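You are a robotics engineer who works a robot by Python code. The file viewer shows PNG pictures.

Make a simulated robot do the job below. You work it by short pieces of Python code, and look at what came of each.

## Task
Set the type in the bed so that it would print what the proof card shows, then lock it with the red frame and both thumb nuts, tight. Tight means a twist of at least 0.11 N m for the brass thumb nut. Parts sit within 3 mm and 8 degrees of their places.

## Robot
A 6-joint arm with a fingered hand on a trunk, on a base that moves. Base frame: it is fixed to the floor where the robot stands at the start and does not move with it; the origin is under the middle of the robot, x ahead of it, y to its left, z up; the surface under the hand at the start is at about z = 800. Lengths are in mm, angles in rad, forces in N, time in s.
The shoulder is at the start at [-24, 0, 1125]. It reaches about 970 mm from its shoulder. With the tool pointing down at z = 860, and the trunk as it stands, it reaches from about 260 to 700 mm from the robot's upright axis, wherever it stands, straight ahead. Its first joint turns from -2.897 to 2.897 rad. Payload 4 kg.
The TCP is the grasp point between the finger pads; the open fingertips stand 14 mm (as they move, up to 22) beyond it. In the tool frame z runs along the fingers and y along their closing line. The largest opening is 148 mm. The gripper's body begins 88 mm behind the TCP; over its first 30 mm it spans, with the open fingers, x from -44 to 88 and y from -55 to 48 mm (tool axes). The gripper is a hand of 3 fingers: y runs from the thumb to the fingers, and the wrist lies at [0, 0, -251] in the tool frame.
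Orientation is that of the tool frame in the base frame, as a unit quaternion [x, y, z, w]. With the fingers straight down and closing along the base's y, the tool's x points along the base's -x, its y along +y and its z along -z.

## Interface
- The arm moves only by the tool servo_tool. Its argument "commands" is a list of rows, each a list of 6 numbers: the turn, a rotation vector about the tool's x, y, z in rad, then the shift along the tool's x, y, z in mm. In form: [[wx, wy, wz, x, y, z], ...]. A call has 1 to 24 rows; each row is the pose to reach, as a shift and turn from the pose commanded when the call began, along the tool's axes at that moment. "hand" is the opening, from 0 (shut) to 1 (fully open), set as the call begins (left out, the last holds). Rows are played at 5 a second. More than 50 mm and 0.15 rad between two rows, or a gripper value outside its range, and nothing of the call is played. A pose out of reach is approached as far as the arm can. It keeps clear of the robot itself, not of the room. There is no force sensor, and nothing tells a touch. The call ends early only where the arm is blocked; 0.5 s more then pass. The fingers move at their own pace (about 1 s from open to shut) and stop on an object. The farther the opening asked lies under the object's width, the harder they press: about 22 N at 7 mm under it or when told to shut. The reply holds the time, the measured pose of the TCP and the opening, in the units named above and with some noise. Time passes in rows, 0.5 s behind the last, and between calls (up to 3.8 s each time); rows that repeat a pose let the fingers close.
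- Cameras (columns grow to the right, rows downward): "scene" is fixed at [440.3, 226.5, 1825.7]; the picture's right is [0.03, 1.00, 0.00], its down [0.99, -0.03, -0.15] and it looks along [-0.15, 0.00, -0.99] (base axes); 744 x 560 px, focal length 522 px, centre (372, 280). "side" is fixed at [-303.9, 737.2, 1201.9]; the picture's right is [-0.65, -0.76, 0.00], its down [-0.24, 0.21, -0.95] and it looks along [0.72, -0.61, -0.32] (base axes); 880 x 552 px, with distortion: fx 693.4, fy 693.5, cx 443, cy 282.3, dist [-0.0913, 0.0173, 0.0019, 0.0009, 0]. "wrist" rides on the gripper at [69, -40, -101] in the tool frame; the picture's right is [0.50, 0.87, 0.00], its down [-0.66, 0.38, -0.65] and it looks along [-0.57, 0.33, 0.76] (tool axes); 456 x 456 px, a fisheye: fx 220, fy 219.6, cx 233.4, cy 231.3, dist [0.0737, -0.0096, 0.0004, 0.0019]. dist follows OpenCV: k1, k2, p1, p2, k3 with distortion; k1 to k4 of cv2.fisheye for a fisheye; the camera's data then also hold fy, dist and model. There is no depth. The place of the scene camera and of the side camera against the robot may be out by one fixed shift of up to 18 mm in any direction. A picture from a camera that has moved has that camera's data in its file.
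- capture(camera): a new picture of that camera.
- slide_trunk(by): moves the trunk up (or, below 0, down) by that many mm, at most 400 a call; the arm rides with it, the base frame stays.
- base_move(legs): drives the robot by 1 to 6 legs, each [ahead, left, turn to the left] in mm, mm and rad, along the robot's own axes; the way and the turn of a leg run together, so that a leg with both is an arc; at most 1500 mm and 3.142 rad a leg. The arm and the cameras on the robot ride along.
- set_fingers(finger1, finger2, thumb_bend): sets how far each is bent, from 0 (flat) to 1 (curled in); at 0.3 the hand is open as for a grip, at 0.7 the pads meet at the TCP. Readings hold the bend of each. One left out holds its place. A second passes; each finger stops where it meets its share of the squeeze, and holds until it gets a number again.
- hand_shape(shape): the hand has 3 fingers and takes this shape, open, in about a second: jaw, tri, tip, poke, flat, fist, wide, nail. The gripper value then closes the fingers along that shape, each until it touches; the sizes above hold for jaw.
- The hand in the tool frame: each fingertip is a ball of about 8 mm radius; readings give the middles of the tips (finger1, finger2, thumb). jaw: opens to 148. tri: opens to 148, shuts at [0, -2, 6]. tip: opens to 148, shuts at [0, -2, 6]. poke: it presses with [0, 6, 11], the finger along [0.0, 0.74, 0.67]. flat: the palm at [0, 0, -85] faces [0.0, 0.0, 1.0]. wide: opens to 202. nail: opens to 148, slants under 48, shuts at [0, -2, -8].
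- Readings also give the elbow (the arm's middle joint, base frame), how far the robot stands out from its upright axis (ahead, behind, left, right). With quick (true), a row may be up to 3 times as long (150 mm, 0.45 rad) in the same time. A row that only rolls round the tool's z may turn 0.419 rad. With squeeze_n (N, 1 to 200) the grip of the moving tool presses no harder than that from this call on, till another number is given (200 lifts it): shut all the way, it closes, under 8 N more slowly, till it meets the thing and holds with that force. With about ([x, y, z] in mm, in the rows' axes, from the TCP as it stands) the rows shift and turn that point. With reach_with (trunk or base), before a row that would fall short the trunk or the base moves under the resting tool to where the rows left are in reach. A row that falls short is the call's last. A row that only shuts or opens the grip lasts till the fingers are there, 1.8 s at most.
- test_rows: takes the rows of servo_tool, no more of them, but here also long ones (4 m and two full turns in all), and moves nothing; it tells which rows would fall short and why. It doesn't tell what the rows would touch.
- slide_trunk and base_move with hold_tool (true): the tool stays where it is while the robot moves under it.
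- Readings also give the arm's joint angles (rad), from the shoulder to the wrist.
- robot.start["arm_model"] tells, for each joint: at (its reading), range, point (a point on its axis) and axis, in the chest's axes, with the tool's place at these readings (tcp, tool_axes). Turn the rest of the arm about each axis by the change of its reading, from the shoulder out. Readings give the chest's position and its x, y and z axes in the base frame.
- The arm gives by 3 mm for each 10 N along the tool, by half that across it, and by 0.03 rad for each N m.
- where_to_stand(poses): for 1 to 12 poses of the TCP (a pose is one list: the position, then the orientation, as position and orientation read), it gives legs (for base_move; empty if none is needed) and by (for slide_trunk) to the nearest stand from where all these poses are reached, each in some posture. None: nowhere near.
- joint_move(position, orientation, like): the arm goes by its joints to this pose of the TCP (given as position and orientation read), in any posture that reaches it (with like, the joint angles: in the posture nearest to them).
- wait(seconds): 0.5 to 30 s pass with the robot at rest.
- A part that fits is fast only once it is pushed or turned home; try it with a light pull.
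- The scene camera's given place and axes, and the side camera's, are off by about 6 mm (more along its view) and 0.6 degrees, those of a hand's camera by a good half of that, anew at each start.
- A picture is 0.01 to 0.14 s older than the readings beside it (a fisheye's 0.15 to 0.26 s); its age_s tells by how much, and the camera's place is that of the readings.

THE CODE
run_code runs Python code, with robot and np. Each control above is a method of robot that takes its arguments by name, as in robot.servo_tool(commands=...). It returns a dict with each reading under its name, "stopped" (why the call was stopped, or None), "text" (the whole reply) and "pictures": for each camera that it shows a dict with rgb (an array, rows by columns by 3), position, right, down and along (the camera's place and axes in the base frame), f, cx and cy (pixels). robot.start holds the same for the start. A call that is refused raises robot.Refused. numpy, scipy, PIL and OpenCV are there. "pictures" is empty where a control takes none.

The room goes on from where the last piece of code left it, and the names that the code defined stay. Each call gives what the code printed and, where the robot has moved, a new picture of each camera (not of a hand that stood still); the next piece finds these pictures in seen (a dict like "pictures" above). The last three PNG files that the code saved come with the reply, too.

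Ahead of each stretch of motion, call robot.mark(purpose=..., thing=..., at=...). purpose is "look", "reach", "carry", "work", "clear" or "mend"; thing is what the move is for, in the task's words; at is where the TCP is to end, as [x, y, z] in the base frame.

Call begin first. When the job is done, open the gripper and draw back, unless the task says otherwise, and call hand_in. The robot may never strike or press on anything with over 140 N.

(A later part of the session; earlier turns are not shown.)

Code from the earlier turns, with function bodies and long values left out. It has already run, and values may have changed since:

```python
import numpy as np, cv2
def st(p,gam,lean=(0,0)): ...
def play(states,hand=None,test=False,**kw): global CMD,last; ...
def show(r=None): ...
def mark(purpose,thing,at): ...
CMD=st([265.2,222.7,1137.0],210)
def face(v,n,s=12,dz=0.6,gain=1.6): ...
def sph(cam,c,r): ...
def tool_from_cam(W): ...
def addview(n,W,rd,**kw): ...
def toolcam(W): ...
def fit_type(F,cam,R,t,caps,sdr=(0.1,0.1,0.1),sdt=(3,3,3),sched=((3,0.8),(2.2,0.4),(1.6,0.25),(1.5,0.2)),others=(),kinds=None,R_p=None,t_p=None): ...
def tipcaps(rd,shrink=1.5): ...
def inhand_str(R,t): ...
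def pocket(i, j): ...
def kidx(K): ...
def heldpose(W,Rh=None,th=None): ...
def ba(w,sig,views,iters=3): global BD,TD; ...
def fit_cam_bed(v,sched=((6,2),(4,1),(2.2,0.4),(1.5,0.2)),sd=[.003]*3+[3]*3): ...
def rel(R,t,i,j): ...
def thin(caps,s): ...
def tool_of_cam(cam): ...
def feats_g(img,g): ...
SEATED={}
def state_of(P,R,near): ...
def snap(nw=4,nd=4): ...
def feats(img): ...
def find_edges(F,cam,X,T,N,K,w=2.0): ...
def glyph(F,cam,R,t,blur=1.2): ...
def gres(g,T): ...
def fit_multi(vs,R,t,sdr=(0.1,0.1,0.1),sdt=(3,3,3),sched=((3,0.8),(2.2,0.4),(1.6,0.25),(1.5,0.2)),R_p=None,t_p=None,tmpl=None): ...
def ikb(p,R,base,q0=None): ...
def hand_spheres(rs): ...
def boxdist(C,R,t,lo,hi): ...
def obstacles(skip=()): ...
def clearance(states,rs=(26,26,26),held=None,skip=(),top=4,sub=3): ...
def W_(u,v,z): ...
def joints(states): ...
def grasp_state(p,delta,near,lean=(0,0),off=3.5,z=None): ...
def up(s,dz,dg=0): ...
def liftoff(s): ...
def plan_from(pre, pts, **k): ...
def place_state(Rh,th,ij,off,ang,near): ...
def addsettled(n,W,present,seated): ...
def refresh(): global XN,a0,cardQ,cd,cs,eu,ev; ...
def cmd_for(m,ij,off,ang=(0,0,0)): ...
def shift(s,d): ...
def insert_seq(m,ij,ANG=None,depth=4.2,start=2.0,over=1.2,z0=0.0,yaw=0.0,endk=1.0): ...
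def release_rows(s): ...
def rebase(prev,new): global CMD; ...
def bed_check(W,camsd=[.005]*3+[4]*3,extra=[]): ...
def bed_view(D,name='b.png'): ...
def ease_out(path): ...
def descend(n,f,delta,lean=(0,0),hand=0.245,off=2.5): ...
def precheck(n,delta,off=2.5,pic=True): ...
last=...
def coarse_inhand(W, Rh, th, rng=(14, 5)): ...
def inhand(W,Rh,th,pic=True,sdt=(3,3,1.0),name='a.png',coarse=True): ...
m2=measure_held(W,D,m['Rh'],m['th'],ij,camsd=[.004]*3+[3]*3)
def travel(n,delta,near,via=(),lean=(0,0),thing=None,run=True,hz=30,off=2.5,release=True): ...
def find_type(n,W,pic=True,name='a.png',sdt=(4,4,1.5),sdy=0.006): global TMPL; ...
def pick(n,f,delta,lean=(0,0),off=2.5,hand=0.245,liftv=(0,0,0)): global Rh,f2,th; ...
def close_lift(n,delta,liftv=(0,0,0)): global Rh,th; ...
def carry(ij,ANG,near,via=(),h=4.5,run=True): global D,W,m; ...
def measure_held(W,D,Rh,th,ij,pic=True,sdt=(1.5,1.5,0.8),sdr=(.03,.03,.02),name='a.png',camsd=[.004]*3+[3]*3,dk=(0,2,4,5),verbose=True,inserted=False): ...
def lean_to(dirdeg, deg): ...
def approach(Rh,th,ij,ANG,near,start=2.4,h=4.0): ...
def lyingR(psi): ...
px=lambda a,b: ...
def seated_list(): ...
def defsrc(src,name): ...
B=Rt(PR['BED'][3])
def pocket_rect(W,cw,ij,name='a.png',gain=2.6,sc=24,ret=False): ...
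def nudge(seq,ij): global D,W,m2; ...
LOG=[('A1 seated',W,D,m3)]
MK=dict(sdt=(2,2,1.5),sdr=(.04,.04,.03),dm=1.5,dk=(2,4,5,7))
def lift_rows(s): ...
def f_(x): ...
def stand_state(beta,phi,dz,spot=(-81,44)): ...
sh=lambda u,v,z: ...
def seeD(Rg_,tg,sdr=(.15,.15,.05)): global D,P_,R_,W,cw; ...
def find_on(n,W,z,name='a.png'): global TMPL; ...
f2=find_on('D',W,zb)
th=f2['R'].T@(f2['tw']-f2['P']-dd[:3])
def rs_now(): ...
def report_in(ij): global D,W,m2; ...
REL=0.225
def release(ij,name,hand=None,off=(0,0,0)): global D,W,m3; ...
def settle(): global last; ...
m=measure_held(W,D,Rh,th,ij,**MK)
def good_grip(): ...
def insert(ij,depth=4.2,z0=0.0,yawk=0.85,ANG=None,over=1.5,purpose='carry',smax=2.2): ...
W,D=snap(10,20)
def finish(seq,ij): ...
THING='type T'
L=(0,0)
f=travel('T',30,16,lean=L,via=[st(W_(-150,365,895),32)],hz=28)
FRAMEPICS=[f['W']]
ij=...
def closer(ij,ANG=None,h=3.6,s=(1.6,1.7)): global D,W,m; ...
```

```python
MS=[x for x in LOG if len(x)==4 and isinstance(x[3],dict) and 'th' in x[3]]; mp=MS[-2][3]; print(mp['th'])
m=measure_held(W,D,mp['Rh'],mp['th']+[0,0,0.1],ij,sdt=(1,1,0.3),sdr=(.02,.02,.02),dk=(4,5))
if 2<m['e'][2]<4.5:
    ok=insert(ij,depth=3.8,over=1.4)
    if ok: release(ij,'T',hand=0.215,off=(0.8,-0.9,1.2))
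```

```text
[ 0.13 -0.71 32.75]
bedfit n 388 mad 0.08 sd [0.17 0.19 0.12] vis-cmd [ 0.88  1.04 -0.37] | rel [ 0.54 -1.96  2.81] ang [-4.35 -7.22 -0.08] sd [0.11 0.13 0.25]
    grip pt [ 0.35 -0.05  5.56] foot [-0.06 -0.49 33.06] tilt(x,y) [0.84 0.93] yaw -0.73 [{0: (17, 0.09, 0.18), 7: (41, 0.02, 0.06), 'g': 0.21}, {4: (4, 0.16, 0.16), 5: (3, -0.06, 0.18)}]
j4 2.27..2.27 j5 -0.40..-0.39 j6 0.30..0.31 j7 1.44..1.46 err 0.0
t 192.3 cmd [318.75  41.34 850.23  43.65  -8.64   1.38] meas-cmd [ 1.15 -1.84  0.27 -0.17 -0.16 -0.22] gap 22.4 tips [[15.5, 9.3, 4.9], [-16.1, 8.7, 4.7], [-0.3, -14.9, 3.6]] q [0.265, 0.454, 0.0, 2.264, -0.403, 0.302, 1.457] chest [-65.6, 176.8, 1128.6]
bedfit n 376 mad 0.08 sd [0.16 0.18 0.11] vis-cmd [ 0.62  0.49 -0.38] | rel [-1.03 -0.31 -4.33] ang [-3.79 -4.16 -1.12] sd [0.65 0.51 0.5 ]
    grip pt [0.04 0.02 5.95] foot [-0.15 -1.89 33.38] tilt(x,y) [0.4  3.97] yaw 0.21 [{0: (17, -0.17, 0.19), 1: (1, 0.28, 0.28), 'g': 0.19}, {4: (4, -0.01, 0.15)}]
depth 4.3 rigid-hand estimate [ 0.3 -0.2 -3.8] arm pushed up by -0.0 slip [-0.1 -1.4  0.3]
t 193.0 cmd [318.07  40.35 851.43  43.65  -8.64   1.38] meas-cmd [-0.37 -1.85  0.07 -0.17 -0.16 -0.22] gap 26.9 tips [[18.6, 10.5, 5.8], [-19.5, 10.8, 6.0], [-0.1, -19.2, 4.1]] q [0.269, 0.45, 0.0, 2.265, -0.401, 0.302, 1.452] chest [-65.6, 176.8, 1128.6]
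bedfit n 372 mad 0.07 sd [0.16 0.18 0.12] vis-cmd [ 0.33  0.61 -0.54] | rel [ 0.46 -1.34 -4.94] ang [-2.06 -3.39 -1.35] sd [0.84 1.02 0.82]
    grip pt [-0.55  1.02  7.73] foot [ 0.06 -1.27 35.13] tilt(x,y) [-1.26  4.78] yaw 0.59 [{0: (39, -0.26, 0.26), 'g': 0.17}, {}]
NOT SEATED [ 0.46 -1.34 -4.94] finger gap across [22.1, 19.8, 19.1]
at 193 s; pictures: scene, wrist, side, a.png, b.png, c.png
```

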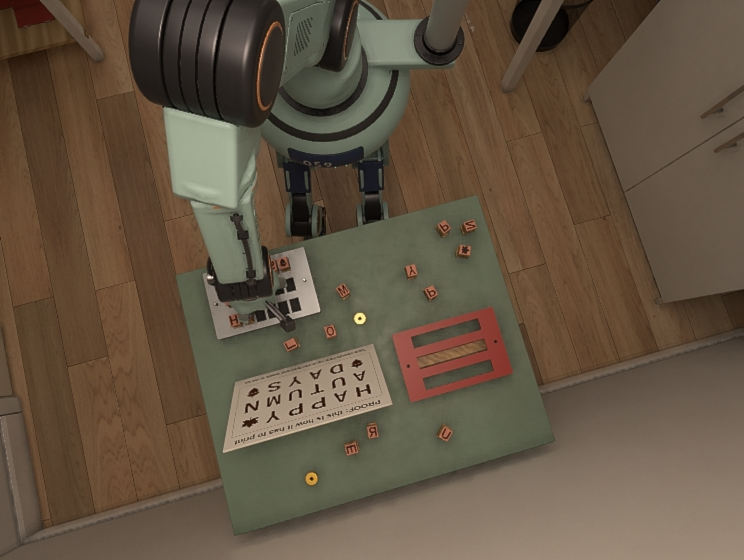

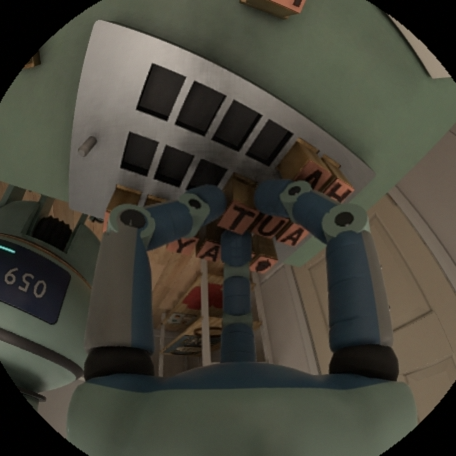

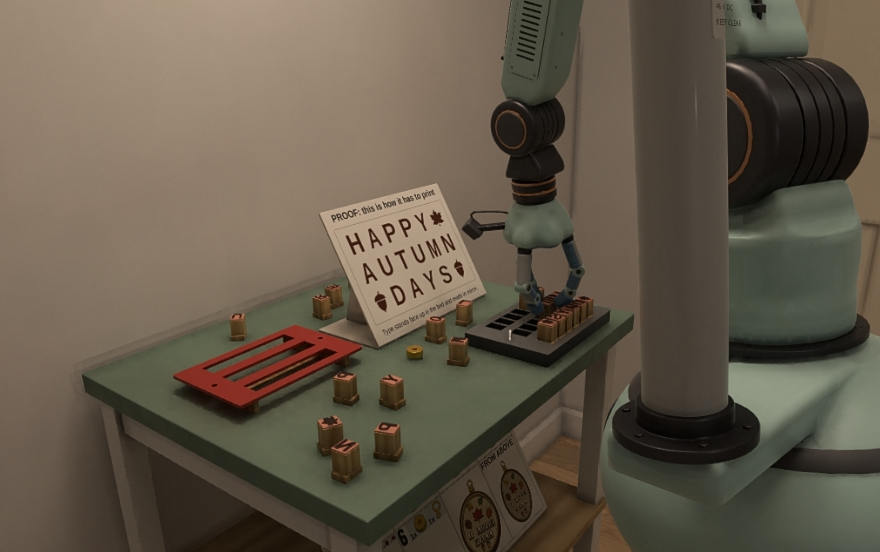

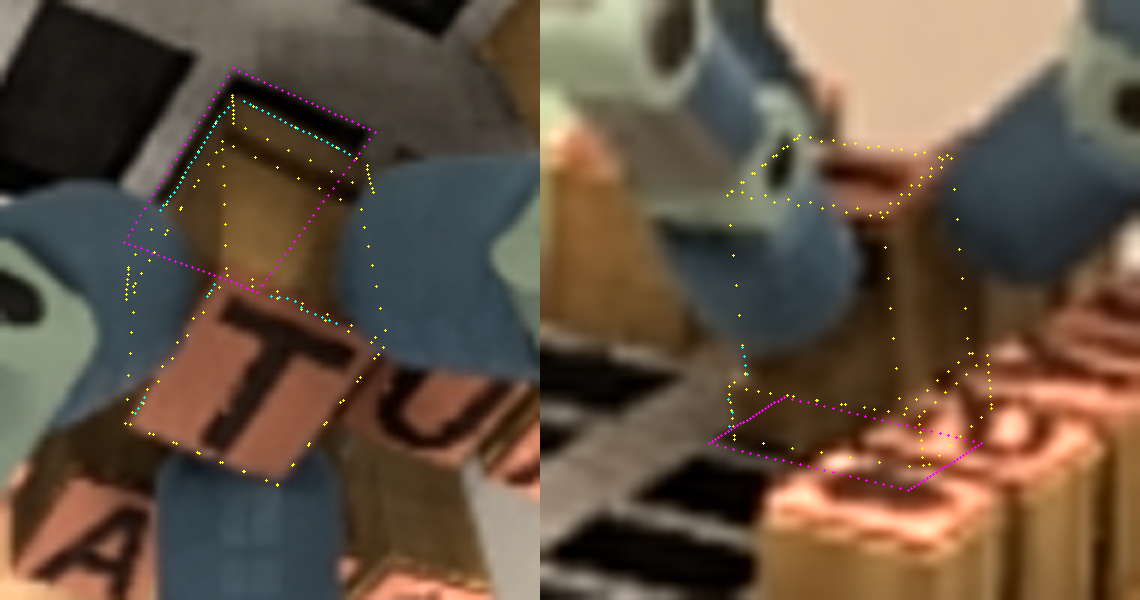

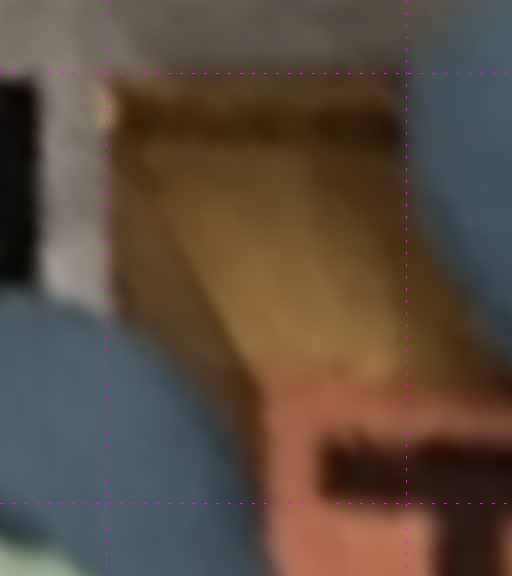

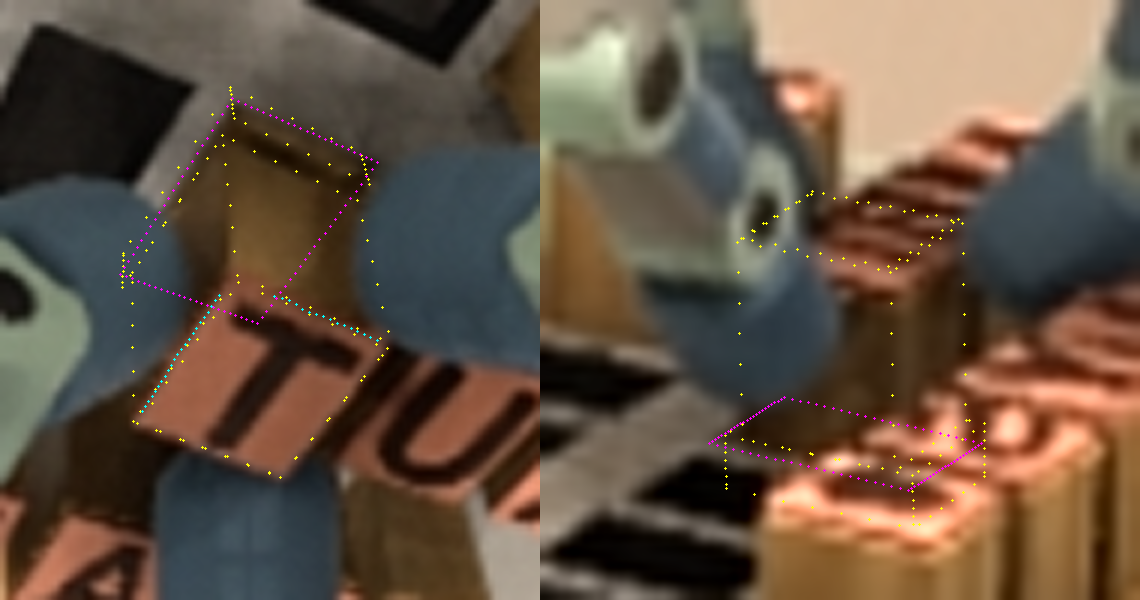

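```python
def seat_check(ij,name):
    global W,D,m3
    settle(); show(); W,D=snap(5,8); m3=measure_held(W,D,m2['R'].T@B,m2['R'].T@(pocket(*ij)-[0,0,7]-m2['P']),ij,inserted=True,name='c.png',dk=(4,5))
    ok=m3['e'][2]<-6.3; print('seated' if ok else 'NOT SEATED',m3['e'],'finger gap across',[round(float(np.linalg.norm(np.array(last['fingertips'][a])-last['fingertips'][b])-16),1) for a,b in((0,1),(1,2),(0,2))])
    if ok: SEATED[ij]=name
    return ok
def release(ij,name,hand=None,off=(0,0,0)):
    mark('clear',THING,up(CMD,30)); play([CMD+np.r_[B@np.array(off,float),0,0,0]],hand=REL if hand is None else hand); return seat_check(ij,name)
seat_check(ij,'T')
GRIP=29.3; THING='type U'; L=lean_to(194,1.5)
travel('U2',30,178,lean=L,via=[st(W_(-215,420,895),100),st(W_(-245,560,893),150)],run=False,hz=29)
```

```text
t 193.6 cmd [318.07  40.35 851.43  43.65  -8.64   1.38] meas-cmd [-0.47 -1.75  0.27 -0.17 -0.16 -0.22] gap 30.5 tips [[19.4, 9.9, 5.4], [-19.7, 10.9, 5.3], [-0.2, -19.3, 4.8]] q [0.269, 0.45, 0.0, 2.267, -0.401, 0.304, 1.454] chest [-65.7, 176.9, 1128.6]
bedfit n 377 mad 0.08 sd [0.16 0.18 0.11] vis-cmd [ 0.09  0.53 -0.43] | rel [-0.2  -2.   -5.55] ang [ 2.06 -1.75  1.1 ] sd [0.96 1.08 0.9 ]
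    grip pt [-2.91  1.05  8.57] foot [-0.31 -2.05 35.77] tilt(x,y) [-5.41  6.46] yaw -1.33 [{0: (35, 0.26, 0.29), 'g': 0.59}, {4: (1, -1.42, 1.42)}]
NOT SEATED [-0.2  -2.   -5.55] finger gap across [23.1, 20.0, 19.2]
U2 gamma 178 22 [('(0, 1)', (18.4, 0.0, 0)), ('U2', (19.0, 20.0, 0)), ('(1, 1)', (19.3, 0.0, 0)), ('(2, 2)', (19.8, 0.0, 19))] j4 1.14..2.28 j5 -0.37..0.01 j6 0.33..0.95 j7 -0.65..1.42 err 0.0 | grasp [('frame', (33.6, 1.0, 43)), ('wall', (36.9, 0.0, 30)), ('card', (62.9, 0.0, 56))]
at 194 s; pictures: scene, wrist, side, c.png
```

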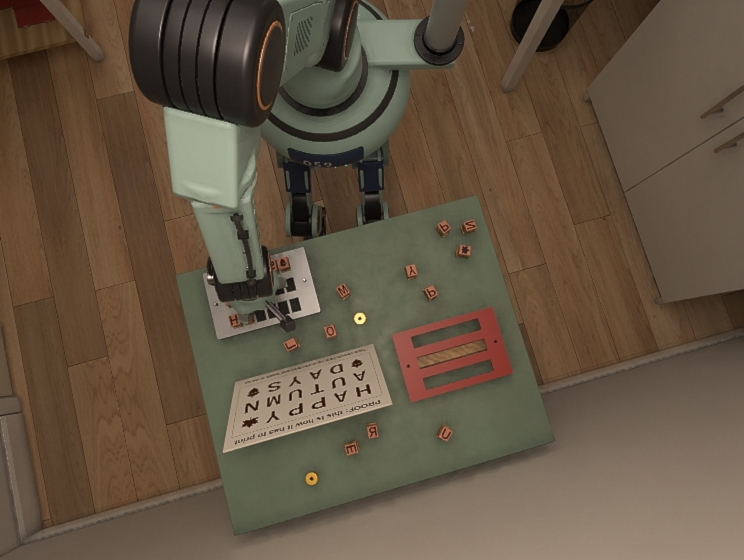

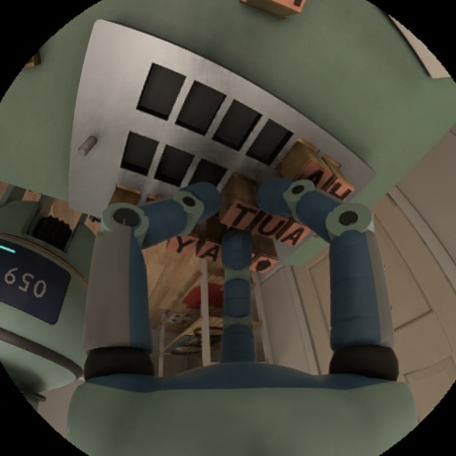

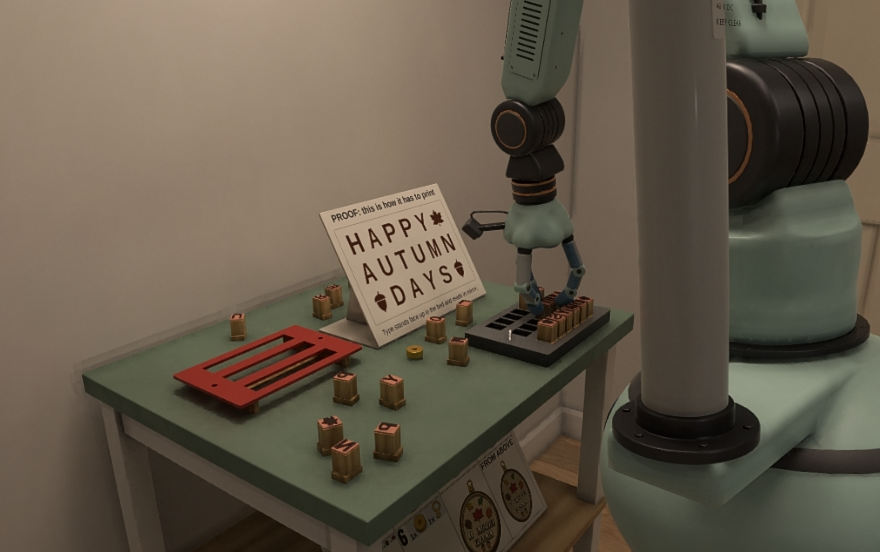

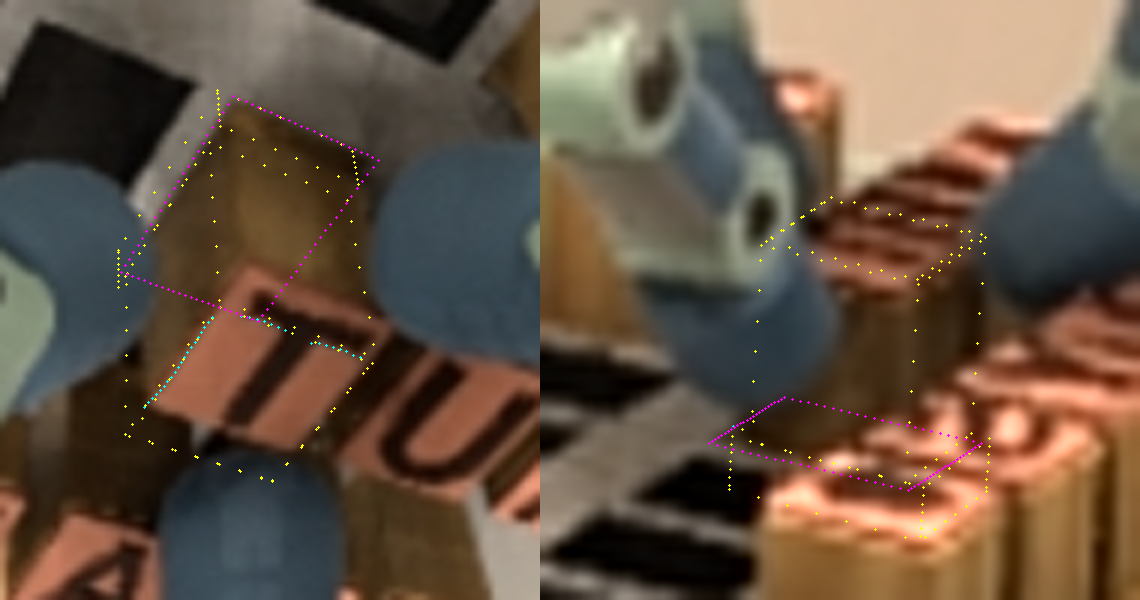

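```python
SEATED[ij]='T'
f=travel('U2',30,178,lean=L,via=[st(W_(-215,420,895),100),st(W_(-245,560,893),150)],hz=29)
```

```text
U2 gamma 178 22 [('(0, 1)', (18.4, 0.0, 0)), ('U2', (19.0, 20.0, 0)), ('(1, 2)', (19.1, 0.0, 0)), ('(1, 1)', (19.3, 0.0, 0))] j4 1.14..2.28 j5 -0.37..0.01 j6 0.33..0.95 j7 -0.65..1.42 err 0.0 | grasp [('frame', (33.6, 1.0, 43)), ('wall', (36.9, 0.0, 30)), ('card', (62.9, 0.0, 56))]
t 198.0 cmd [583.   385.12 864.82 177.7    0.36  -1.46] meas-cmd [-0.4  -3.02  1.08 -0.47 -0.06  0.05] gap 33.0 tips [[21.4, 11.0, 6.0], [-20.9, 12.0, 5.4], [0.1, -23.5, 5.9]] q [-0.326, 0.909, 0.0, 1.147, -0.058, 0.935, -0.644] chest [-65.5, 176.9, 1128.6]
U2 found vs map [ 1.1  -1.65 -0.78] 0.39 {0: (37, -0.7, 0.7), 1: (43, 0.4, 0.4), 2: (50, 0.35, 0.39), 4: (60, 0.32, 0.32), 5: (10, 0.41, 0.41)} | vis tool-cmd [ 0.36 -1.99  1.  ]
at 198 s; pictures: scene, wrist, side, a.png, b.png
```

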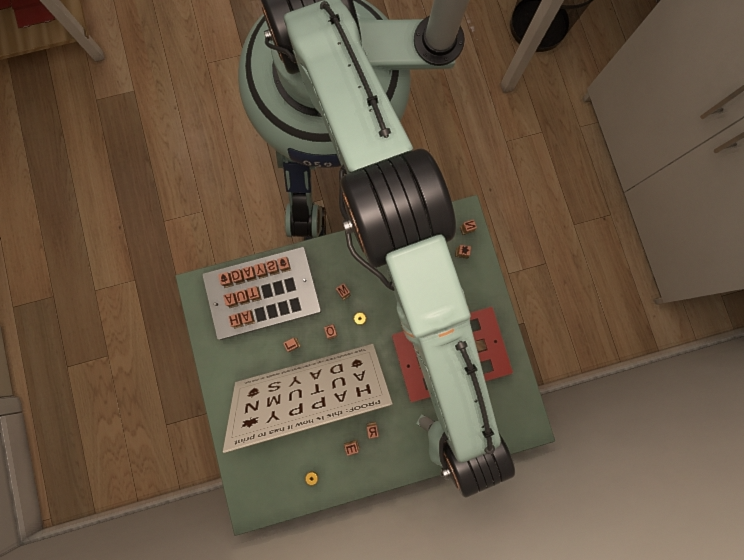

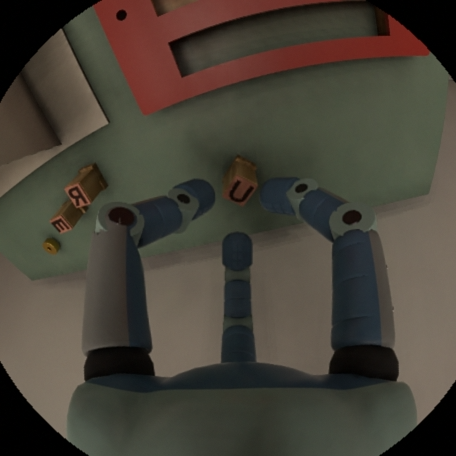

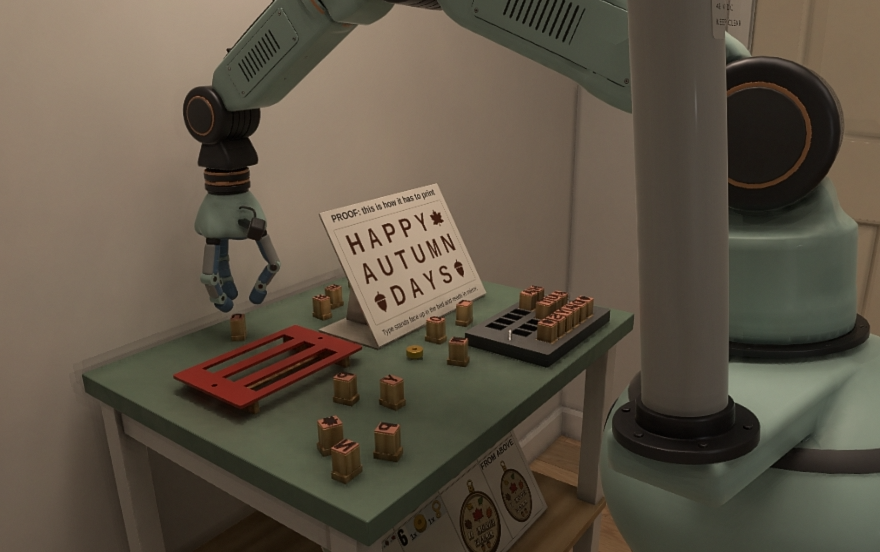

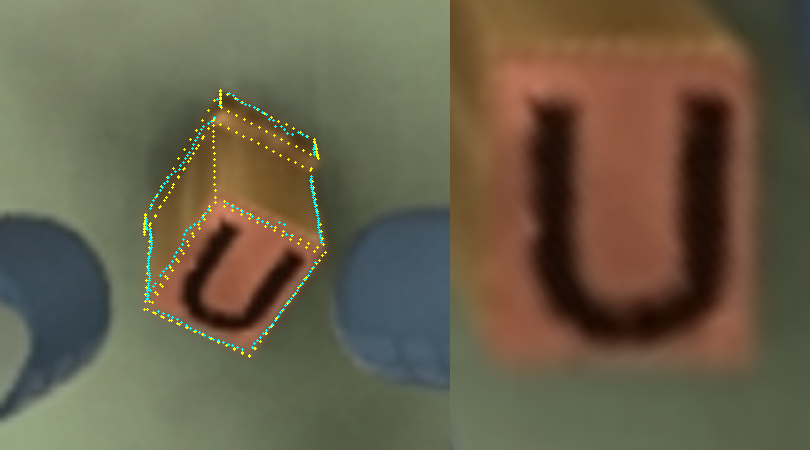

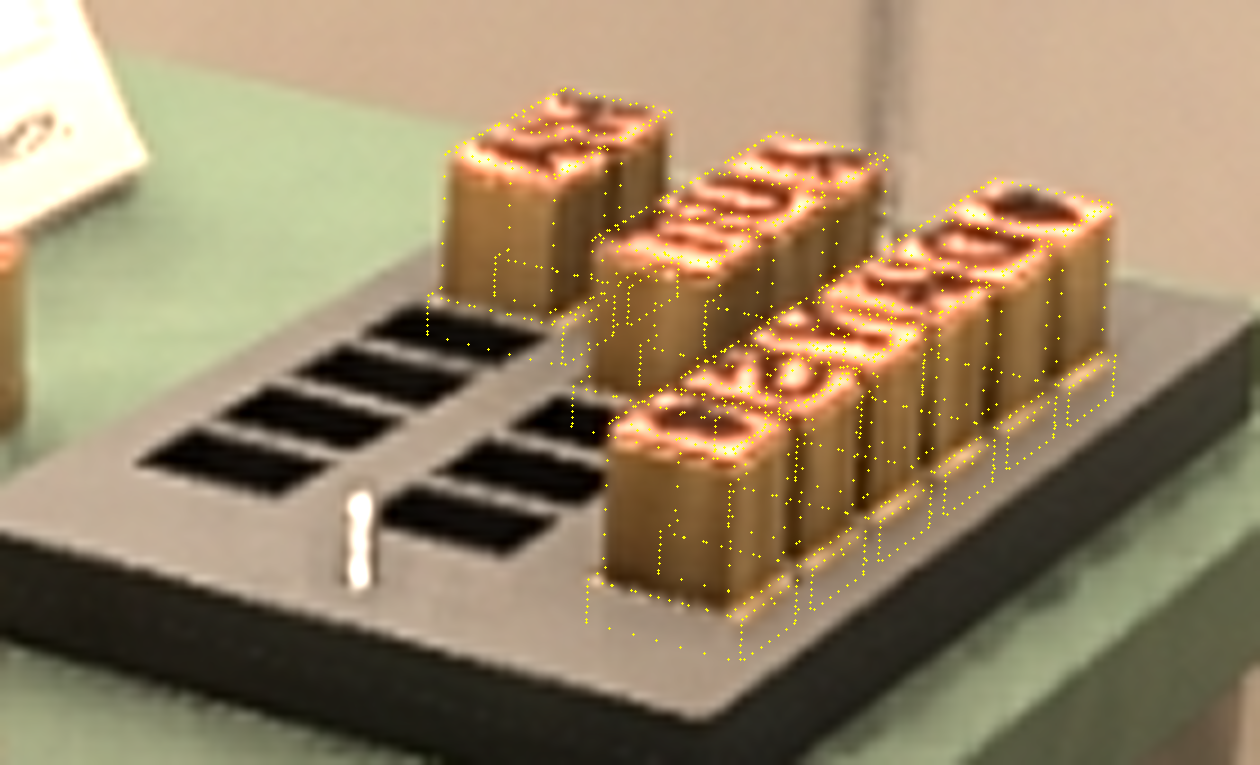

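```python
FRAMEPICS.append(f['W'])
defsrc(open('gen_measure_held.py').read().replace("w7=12,","w7=12 if ij[0]!=1 else 5,"),'measure_held')
MK=dict(sdt=(2,2,0.9),sdr=(.04,.04,.03),dm=1.5,dk=(2,4,5,7))
if pick('U2',f,30,lean=L) and good_grip():
    th=th-[0,0,0.6]; ij=(1,3); ANG=[-4,-6,0]; carry(ij,ANG,44,via=[st(W_(-245,570,897),150),st(W_(-205,415,900),100)],h=4.5)
```

```text
descend clearance [('table', (19.8, 4.0, 38)), ('frame', (34.2, 4.0, 43)), ('wall', (36.2, 1.7, 30))]
U2 found vs map [ 0.34 -1.33 -0.37] -0.04 {0: (43, -0.12, 0.14), 1: (43, 0.0, 0.13), 2: (52, 0.17, 0.25), 4: (60, 0.07, 0.15), 5: (10, -0.14, 0.35)} | vis tool-cmd [-0.91 -1.33  1.89]
grip pt [-0.51  2.39  9.12] foot [ 0.09  1.89 36.61] tilt(x,y) [-1.23  1.04] yaw 0.65 | miss [ 0.49 -0.32 -1.26 -0.64]
t 201.1 cmd [584.05 385.25 874.17 178.32   0.36  -1.46] meas-cmd [-1.25 -1.25  1.33 -0.01 -0.22 -0.13] gap 23.8 tips [[15.6, 8.0, 4.5], [-15.6, 7.2, 4.9], [-0.1, -16.3, 4.1]] q [-0.328, 0.895, 0.0, 1.143, -0.058, 0.951, -0.66] chest [-65.5, 176.9, 1128.6]
offset 2.6 hand 0.06
coarse 0.94 (0, 0, array([-2. , -0.5,  0. ]))
in hand grip pt [-0.27  0.47  5.98] foot [ 0.39 -0.54 33.45] tilt(x,y) [-1.38  2.1 ] yaw -0.58 {0: (34, 0.02, 0.18), 1: (33, -0.26, 0.26), 2: (44, -0.04, 0.12), 'g': 0.21} [0.26, 0.25, 0.25]
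grip ok 2.5 [-0.3  0.5  4.2]
21 [('(1, 2)', (1.4, 20.0, 0)), ('(2, 3)', (7.5, 20.0, 20)), ('(2, 2)', (8.5, 19.7, 21)), ('(2, 4)', (13.5, 16.7, 64))] j4 1.21..2.29 j5 -0.41..-0.06 j6 0.36..0.92 j7 -0.58..1.53 err 0.0 | inserted [('(1, 2)', (0.7, 0.0, 20)), ('(2, 3)', (3.1, 0.0, 22)), ('(2, 2)', (4.0, 0.0, 23))] open [('(2, 3)', (0.5, 0.0, 20)), ('(2, 2)', (0.9, 0.0, 21))]
t 206.1 cmd [312.62  62.41 857.93  43.46  -9.16   3.27] meas-cmd [-0.42 -0.91  0.17  0.15 -0.13  0.01] gap 23.8 tips [[15.8, 9.3, 4.9], [-16.2, 7.7, 4.8], [0.3, -15.2, 4.4]] q [0.201, 0.429, 0.0, 2.278, -0.422, 0.36, 1.532] chest [-65.6, 176.8, 1128.6]
bedfit n 353 mad 0.09 sd [0.2  0.28 0.12] vis-cmd [ 0.46  1.12 -0.29] | rel [ 1.03 -1.45  5.22] ang [-5.25 -6.37 -0.64] sd [0.11 0.12 0.18]
    grip pt [0.5  1.21 4.47] foot [ 0.59  0.25 31.95] tilt(x,y) [-0.19  2.  ] yaw -0.02 [{0: (35, 0.21, 0.34), 2: (1, 0.23, 0.23), 6: (2, 0.1, 0.1), 7: (39, 0.07, 0.11), 'g': 0.33}, {4: (2, -0.76, 0.76), 5: (3, 0.15, 0.15), 7: (7, 0.13, 0.13)}]
at 206 s; pictures: scene, wrist, side, b.png, a.png
```

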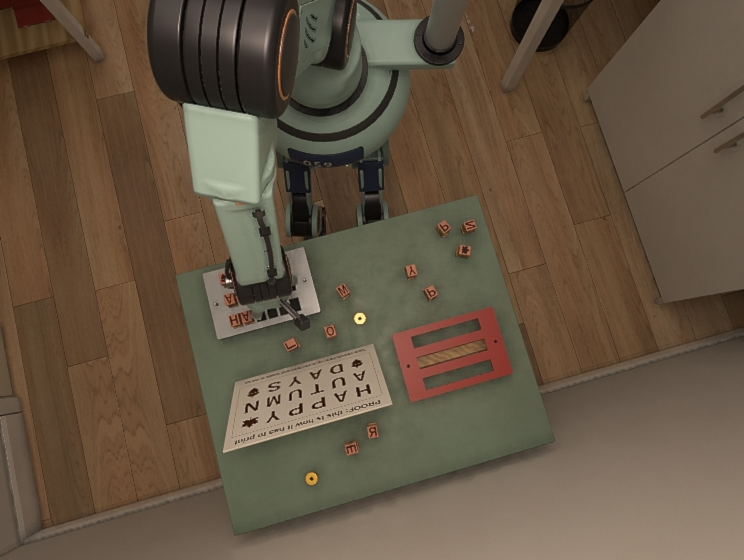

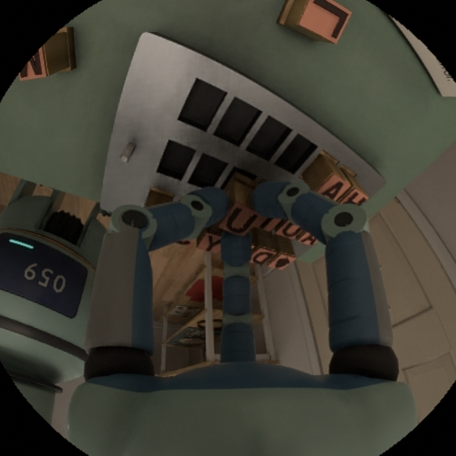

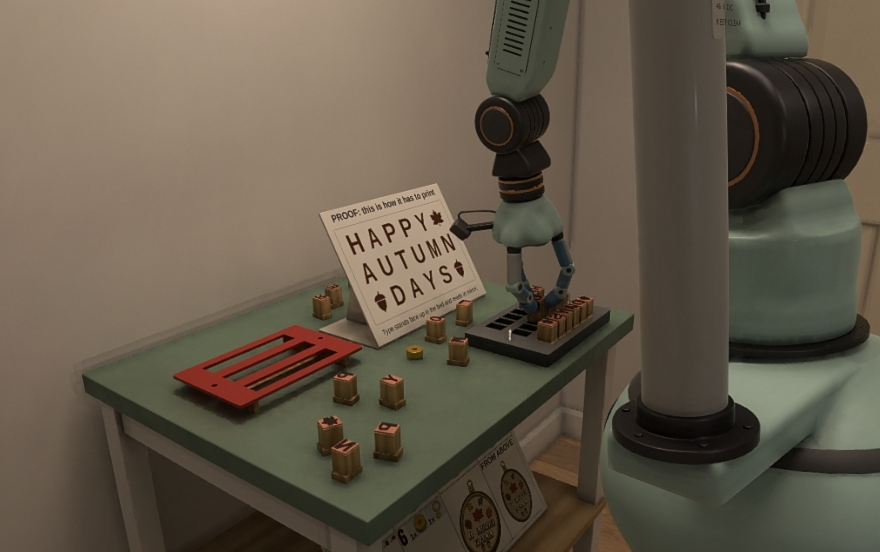

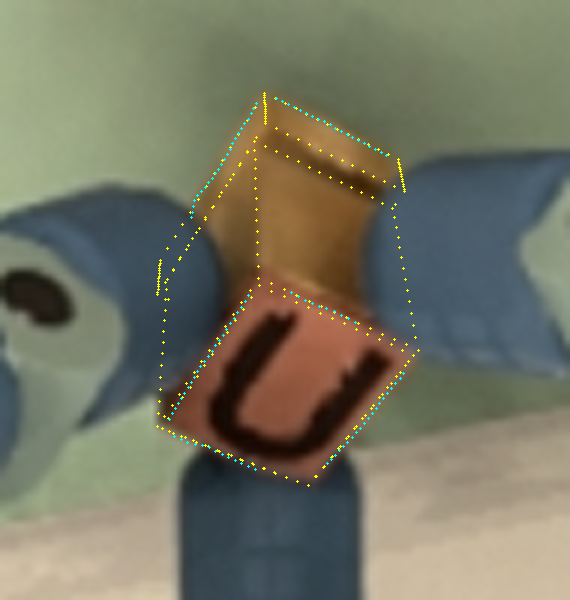

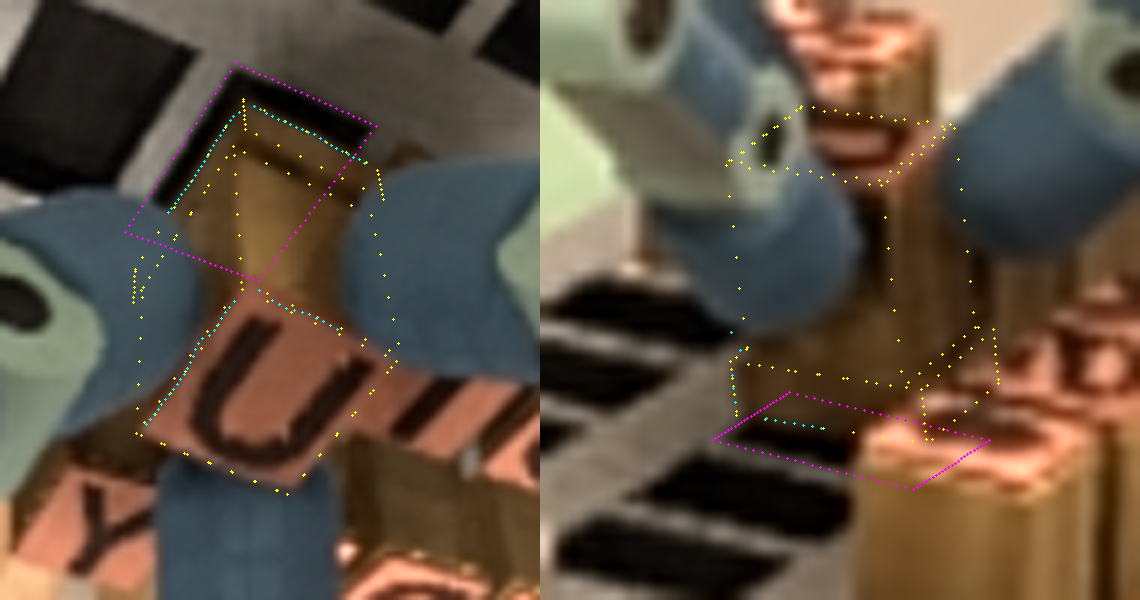

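```python
ok=insert(ij,depth=4.0,over=1.4)
if ok: release(ij,'U',off=(0.8,-0.3,0.8))
```

```text
j4 2.27..2.28 j5 -0.44..-0.43 j6 0.34..0.35 j7 1.53..1.55 err 0.0
t 208.8 cmd [313.86  63.93 848.71  44.    -9.17   3.22] meas-cmd [-1.36 -0.23 -0.91  0.06 -0.11 -0.09] gap 24.2 tips [[15.8, 9.3, 4.9], [-16.4, 7.5, 5.0], [0.4, -15.2, 3.3]] q [0.195, 0.454, 0.0, 2.276, -0.454, 0.337, 1.562] chest [-65.6, 176.8, 1128.6]
bedfit n 332 mad 0.09 sd [0.19 0.27 0.11] vis-cmd [-0.47  0.89 -0.15] | rel [-0.18 -0.01 -5.33] ang [-1.5  -4.84  0.86] sd [0.49 0.45 0.38]
    grip pt [-0.38  1.68  5.94] foot [ 1.53 -0.03 33.32] tilt(x,y) [-3.96  3.56] yaw -0.71 [{0: (28, 0.07, 0.15), 'g': 0.27}, {4: (4, -0.12, 0.12)}]
depth 5.3 rigid-hand estimate [-0.1 -0.8 -3.9] arm pushed up by 0.1 slip [ 0.9 -0.3  1.4]
t 210.1 cmd [313.76  63.08 849.51  44.    -9.17   3.22] meas-cmd [ 0.14 -0.98 -0.51  0.06 -0.11 -0.09] gap 33.0 tips [[21.4, 11.5, 5.5], [-21.3, 12.4, 5.2], [0.3, -24.4, 6.4]] q [0.199, 0.45, 0.0, 2.276, -0.449, 0.339, 1.555] chest [-65.6, 176.8, 1128.6]
bedfit n 341 mad 0.09 sd [0.19 0.26 0.11] vis-cmd [-0.38  0.73  0.08] | rel [ 0.48  0.34 -8.38] ang [ 0.64 -0.72  1.78] sd [0.72 0.91 0.71]
    grip pt [-0.39  2.75 10.13] foot [ 2.52 -0.93 37.22] tilt(x,y) [-6.06  7.66] yaw -1.37 [{0: (43, -0.13, 0.24), 'g': 0.25}, {}]
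seated [ 0.48  0.34 -8.38] finger gap across [26.7, 26.7, 25.7]
at 210 s; pictures: scene, wrist, side, b.png, c.png
```

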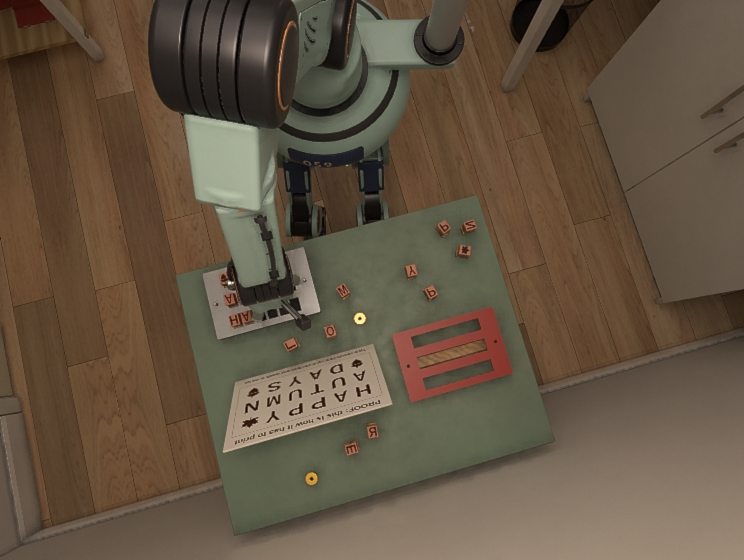

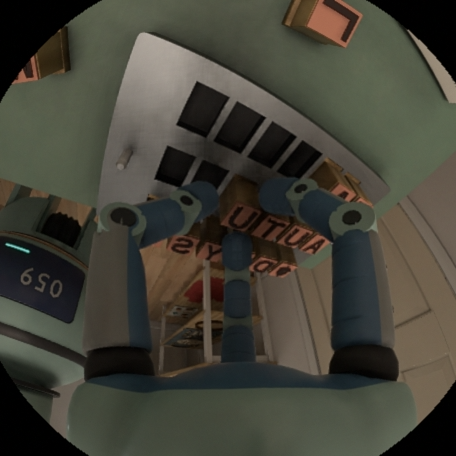

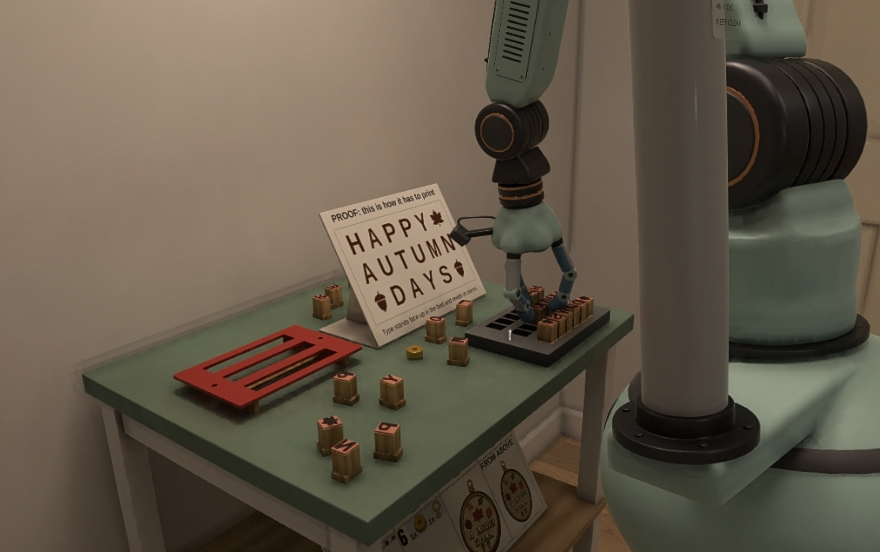

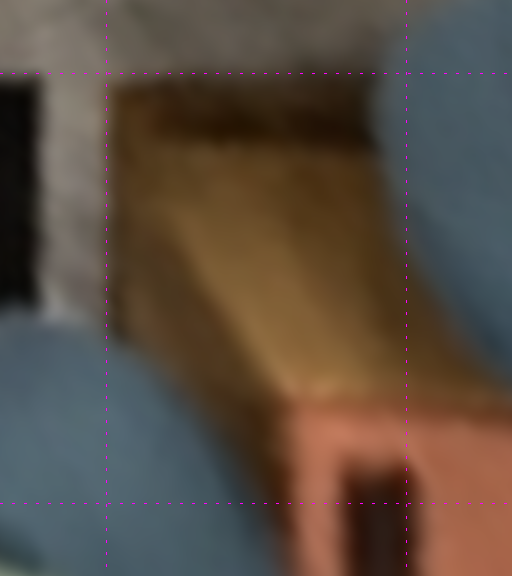

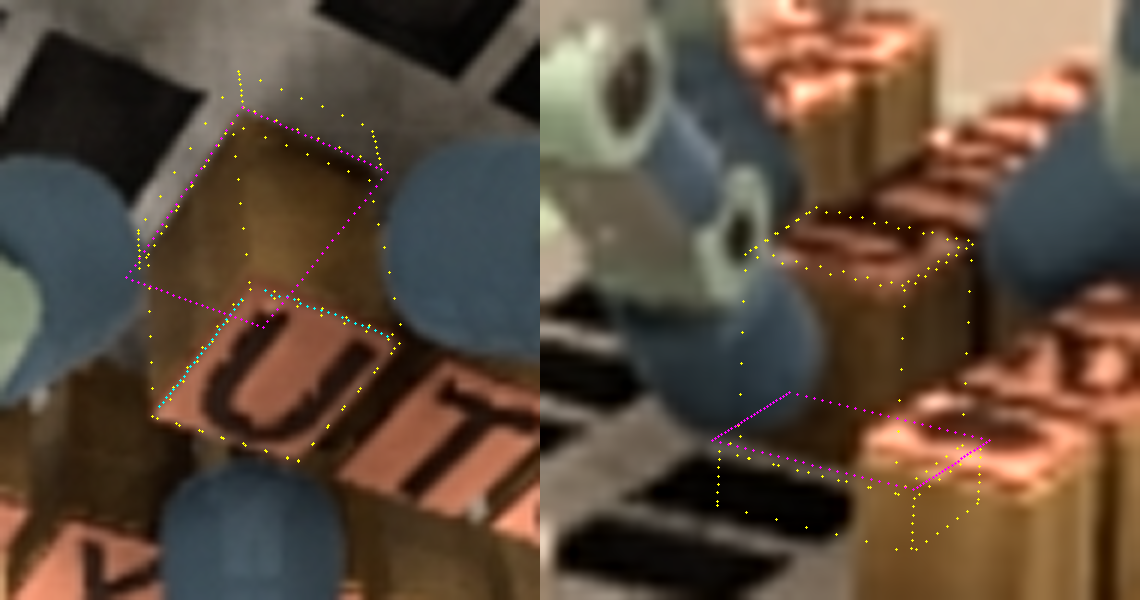

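```python
THING='type M'; L=(0,0); GRIP=29.3
f=travel('M',150,3,lean=L,hz=30)
```

```text
M gamma 3 11 [('(1, 3)', (17.5, 0.0, 0)), ('(1, 2)', (17.8, 0.0, 0)), ('(2, 3)', (18.9, 0.0, 19)), ('(2, 2)', (19.2, 0.0, 19))] j4 2.28..2.33 j5 -0.41..-0.00 j6 0.31..0.40 j7 1.13..2.15 err 0.0 | grasp [('bed', (14.8, 1.0, 3)), ('nut1', (26.3, 1.0, 39)), ('O', (35.0, 1.0, 5))]
t 212.7 cmd [317.85 202.18 865.82   2.7    0.     0.  ] meas-cmd [-2.35 -0.98  0.18 -0.24 -0.05 -0.22] gap 34.5 tips [[21.7, 12.2, 4.5], [-21.3, 12.4, 5.2], [-0.1, -25.3, 5.9]] q [-0.072, 0.368, 0.0, 2.339, -0.037, 0.298, 2.155] chest [-65.5, 176.8, 1128.6]
M found vs map [-0.05  0.32 -0.15] -0.07 {0: (43, -0.24, 0.24), 1: (43, -0.01, 0.09), 2: (52, 0.42, 0.54), 4: (60, 0.07, 0.22), 5: (10, -0.08, 0.18)} | vis tool-cmd [-1.01  0.95  0.24]
at 213 s; pictures: scene, wrist, side, a.png, b.png
```

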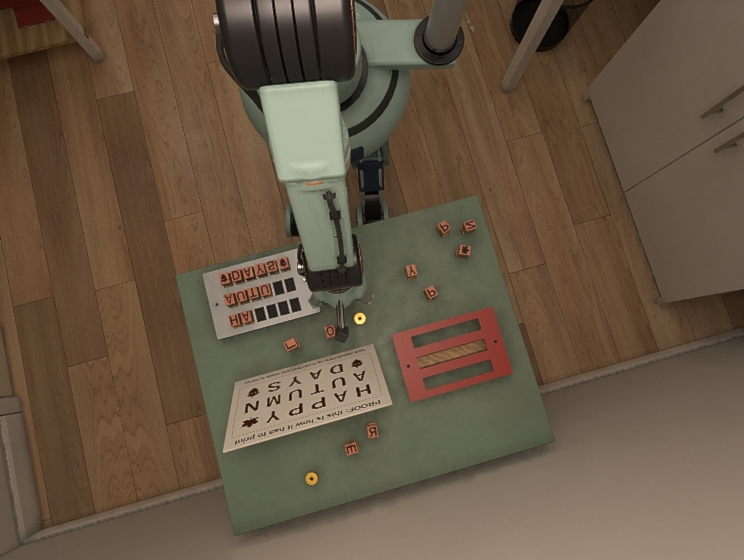

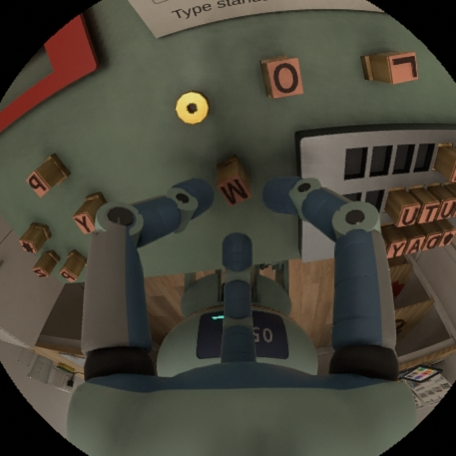

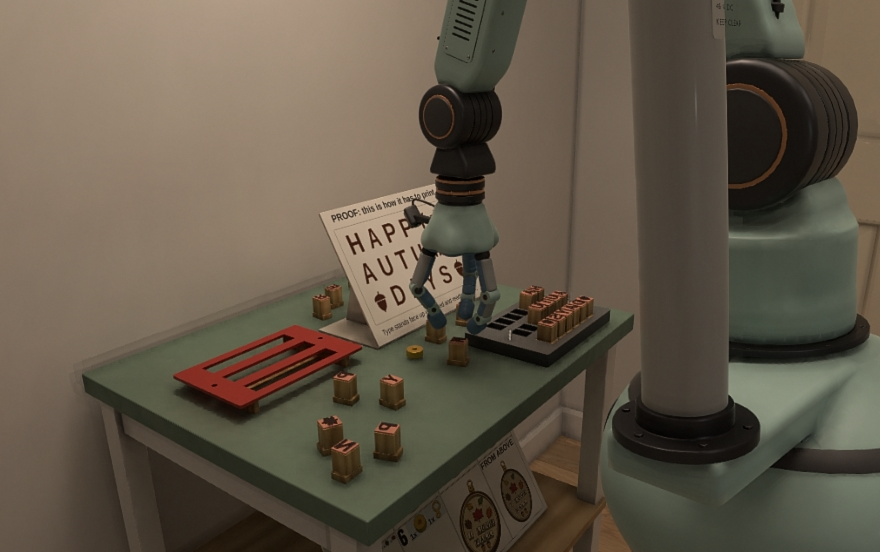

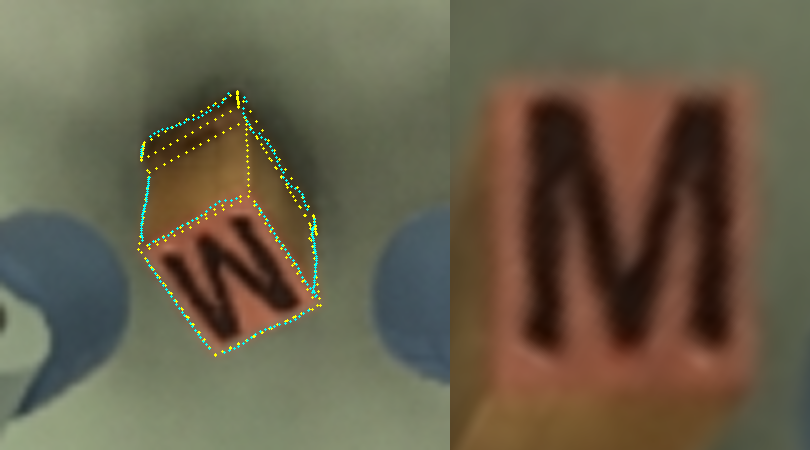

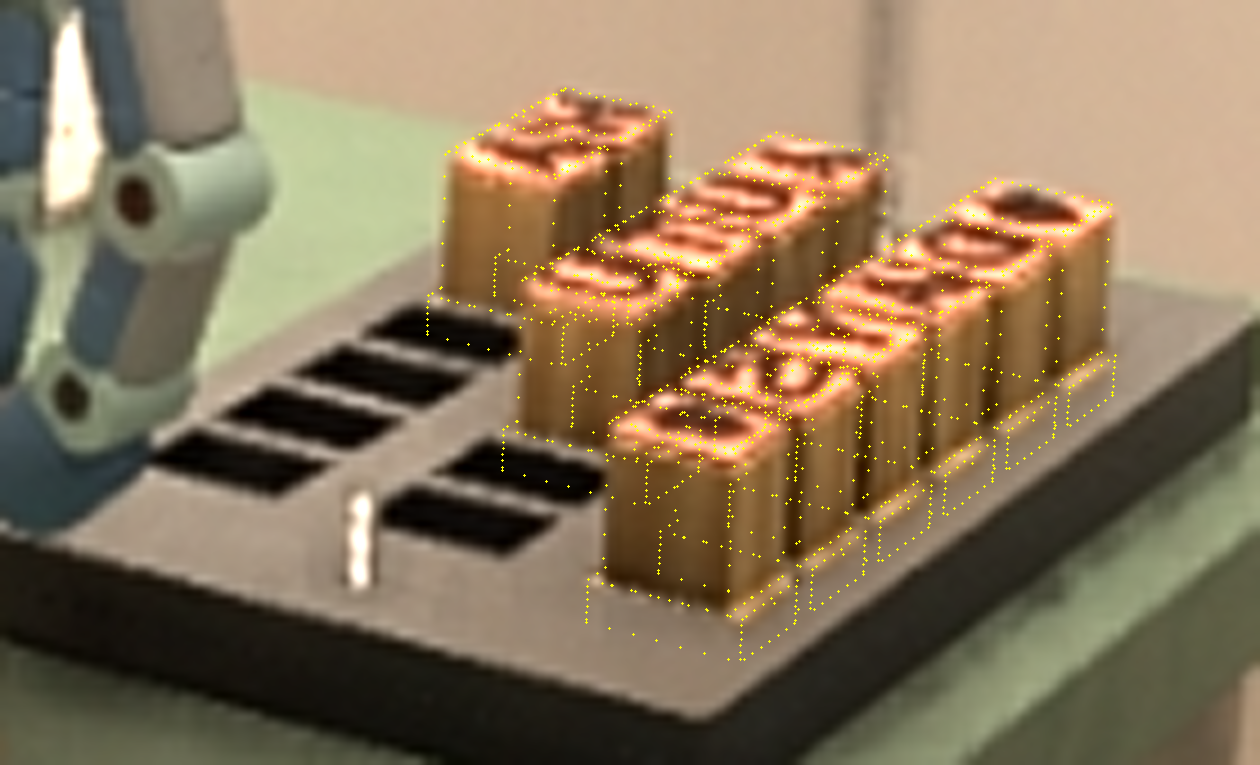

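```python
NUTPICS=[f['W']]
ok=pick('M',f,150,lean=L) and good_grip(); NUTPICS.append(f2['W'])
if ok:
    th=th-[0,0,0.4]; ij=(1,4); ANG=[-4.8,-6,0]; carry(ij,ANG,164,via=[st(W_(-100,348,895),35)],h=4.6,run=False)
```

```text
descend clearance [('bed', (14.2, 4.0, 3)), ('table', (21.1, 4.0, 0)), ('nut1', (25.7, 4.0, 39))]
M found vs map [ 1.36  0.46 -0.85] -0.16 {0: (43, -0.44, 0.44), 1: (43, 0.46, 0.46), 2: (50, 0.23, 0.23), 4: (60, 0.17, 0.21), 5: (10, -0.02, 0.1)} | vis tool-cmd [-0.02  1.86  0.49]
grip pt [-1.42 -0.79  8.9 ] foot [-1.56 -0.84 36.4 ] tilt(x,y) [0.31 0.1 ] yaw 119.81 | miss [ 0.41 -0.77 -1.1   0.19]
t 215.9 cmd [319.06 201.09 875.02   2.72   0.     0.  ] meas-cmd [-0.16 -0.99  0.08 -0.27 -0.05 -0.22] gap 21.0 tips [[11.9, 6.1, 4.2], [-15.8, 10.4, 5.5], [0.2, -18.6, 7.0]] q [-0.07, 0.347, 0.0, 2.335, -0.033, 0.323, 2.152] chest [-65.6, 176.8, 1128.6]
offset 2.1 hand 0.066
coarse 0.93 (0, 0, array([-1. ,  0.5,  0. ]))
in hand grip pt [-1.02 -0.11  5.64] foot [-0.77  0.93 33.11] tilt(x,y) [-0.52 -2.16] yaw 117.75 {0: (22, -0.11, 0.27), 1: (43, 0.01, 0.26), 2: (42, 0.0, 0.06), 'g': 0.24} [0.28, 0.28, 0.27]
grip ok 2.2 [-1.  -0.2  3.8]
24 [('(1, 3)', (0.9, 23.0, 19)), ('(2, 4)', (6.6, 22.7, 39)), ('(2, 3)', (8.0, 23.0, 39)), ('(2, 5)', (13.5, 19.3, 64))] j4 2.29..2.34 j5 -0.40..-0.02 j6 0.34..0.45 j7 -0.55..2.06 err 0.0 | inserted [('(1, 3)', (1.7, 0.0, 38)), ('(2, 4)', (2.3, 0.0, 41)), ('(2, 3)', (3.6, 0.0, 41))] open [('(2, 4)', (-0.0, 0.0, 39)), ('(2, 3)', (1.1, 0.0, 40))]
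at 216 s; pictures: scene, wrist, side, a.png, b.png
```

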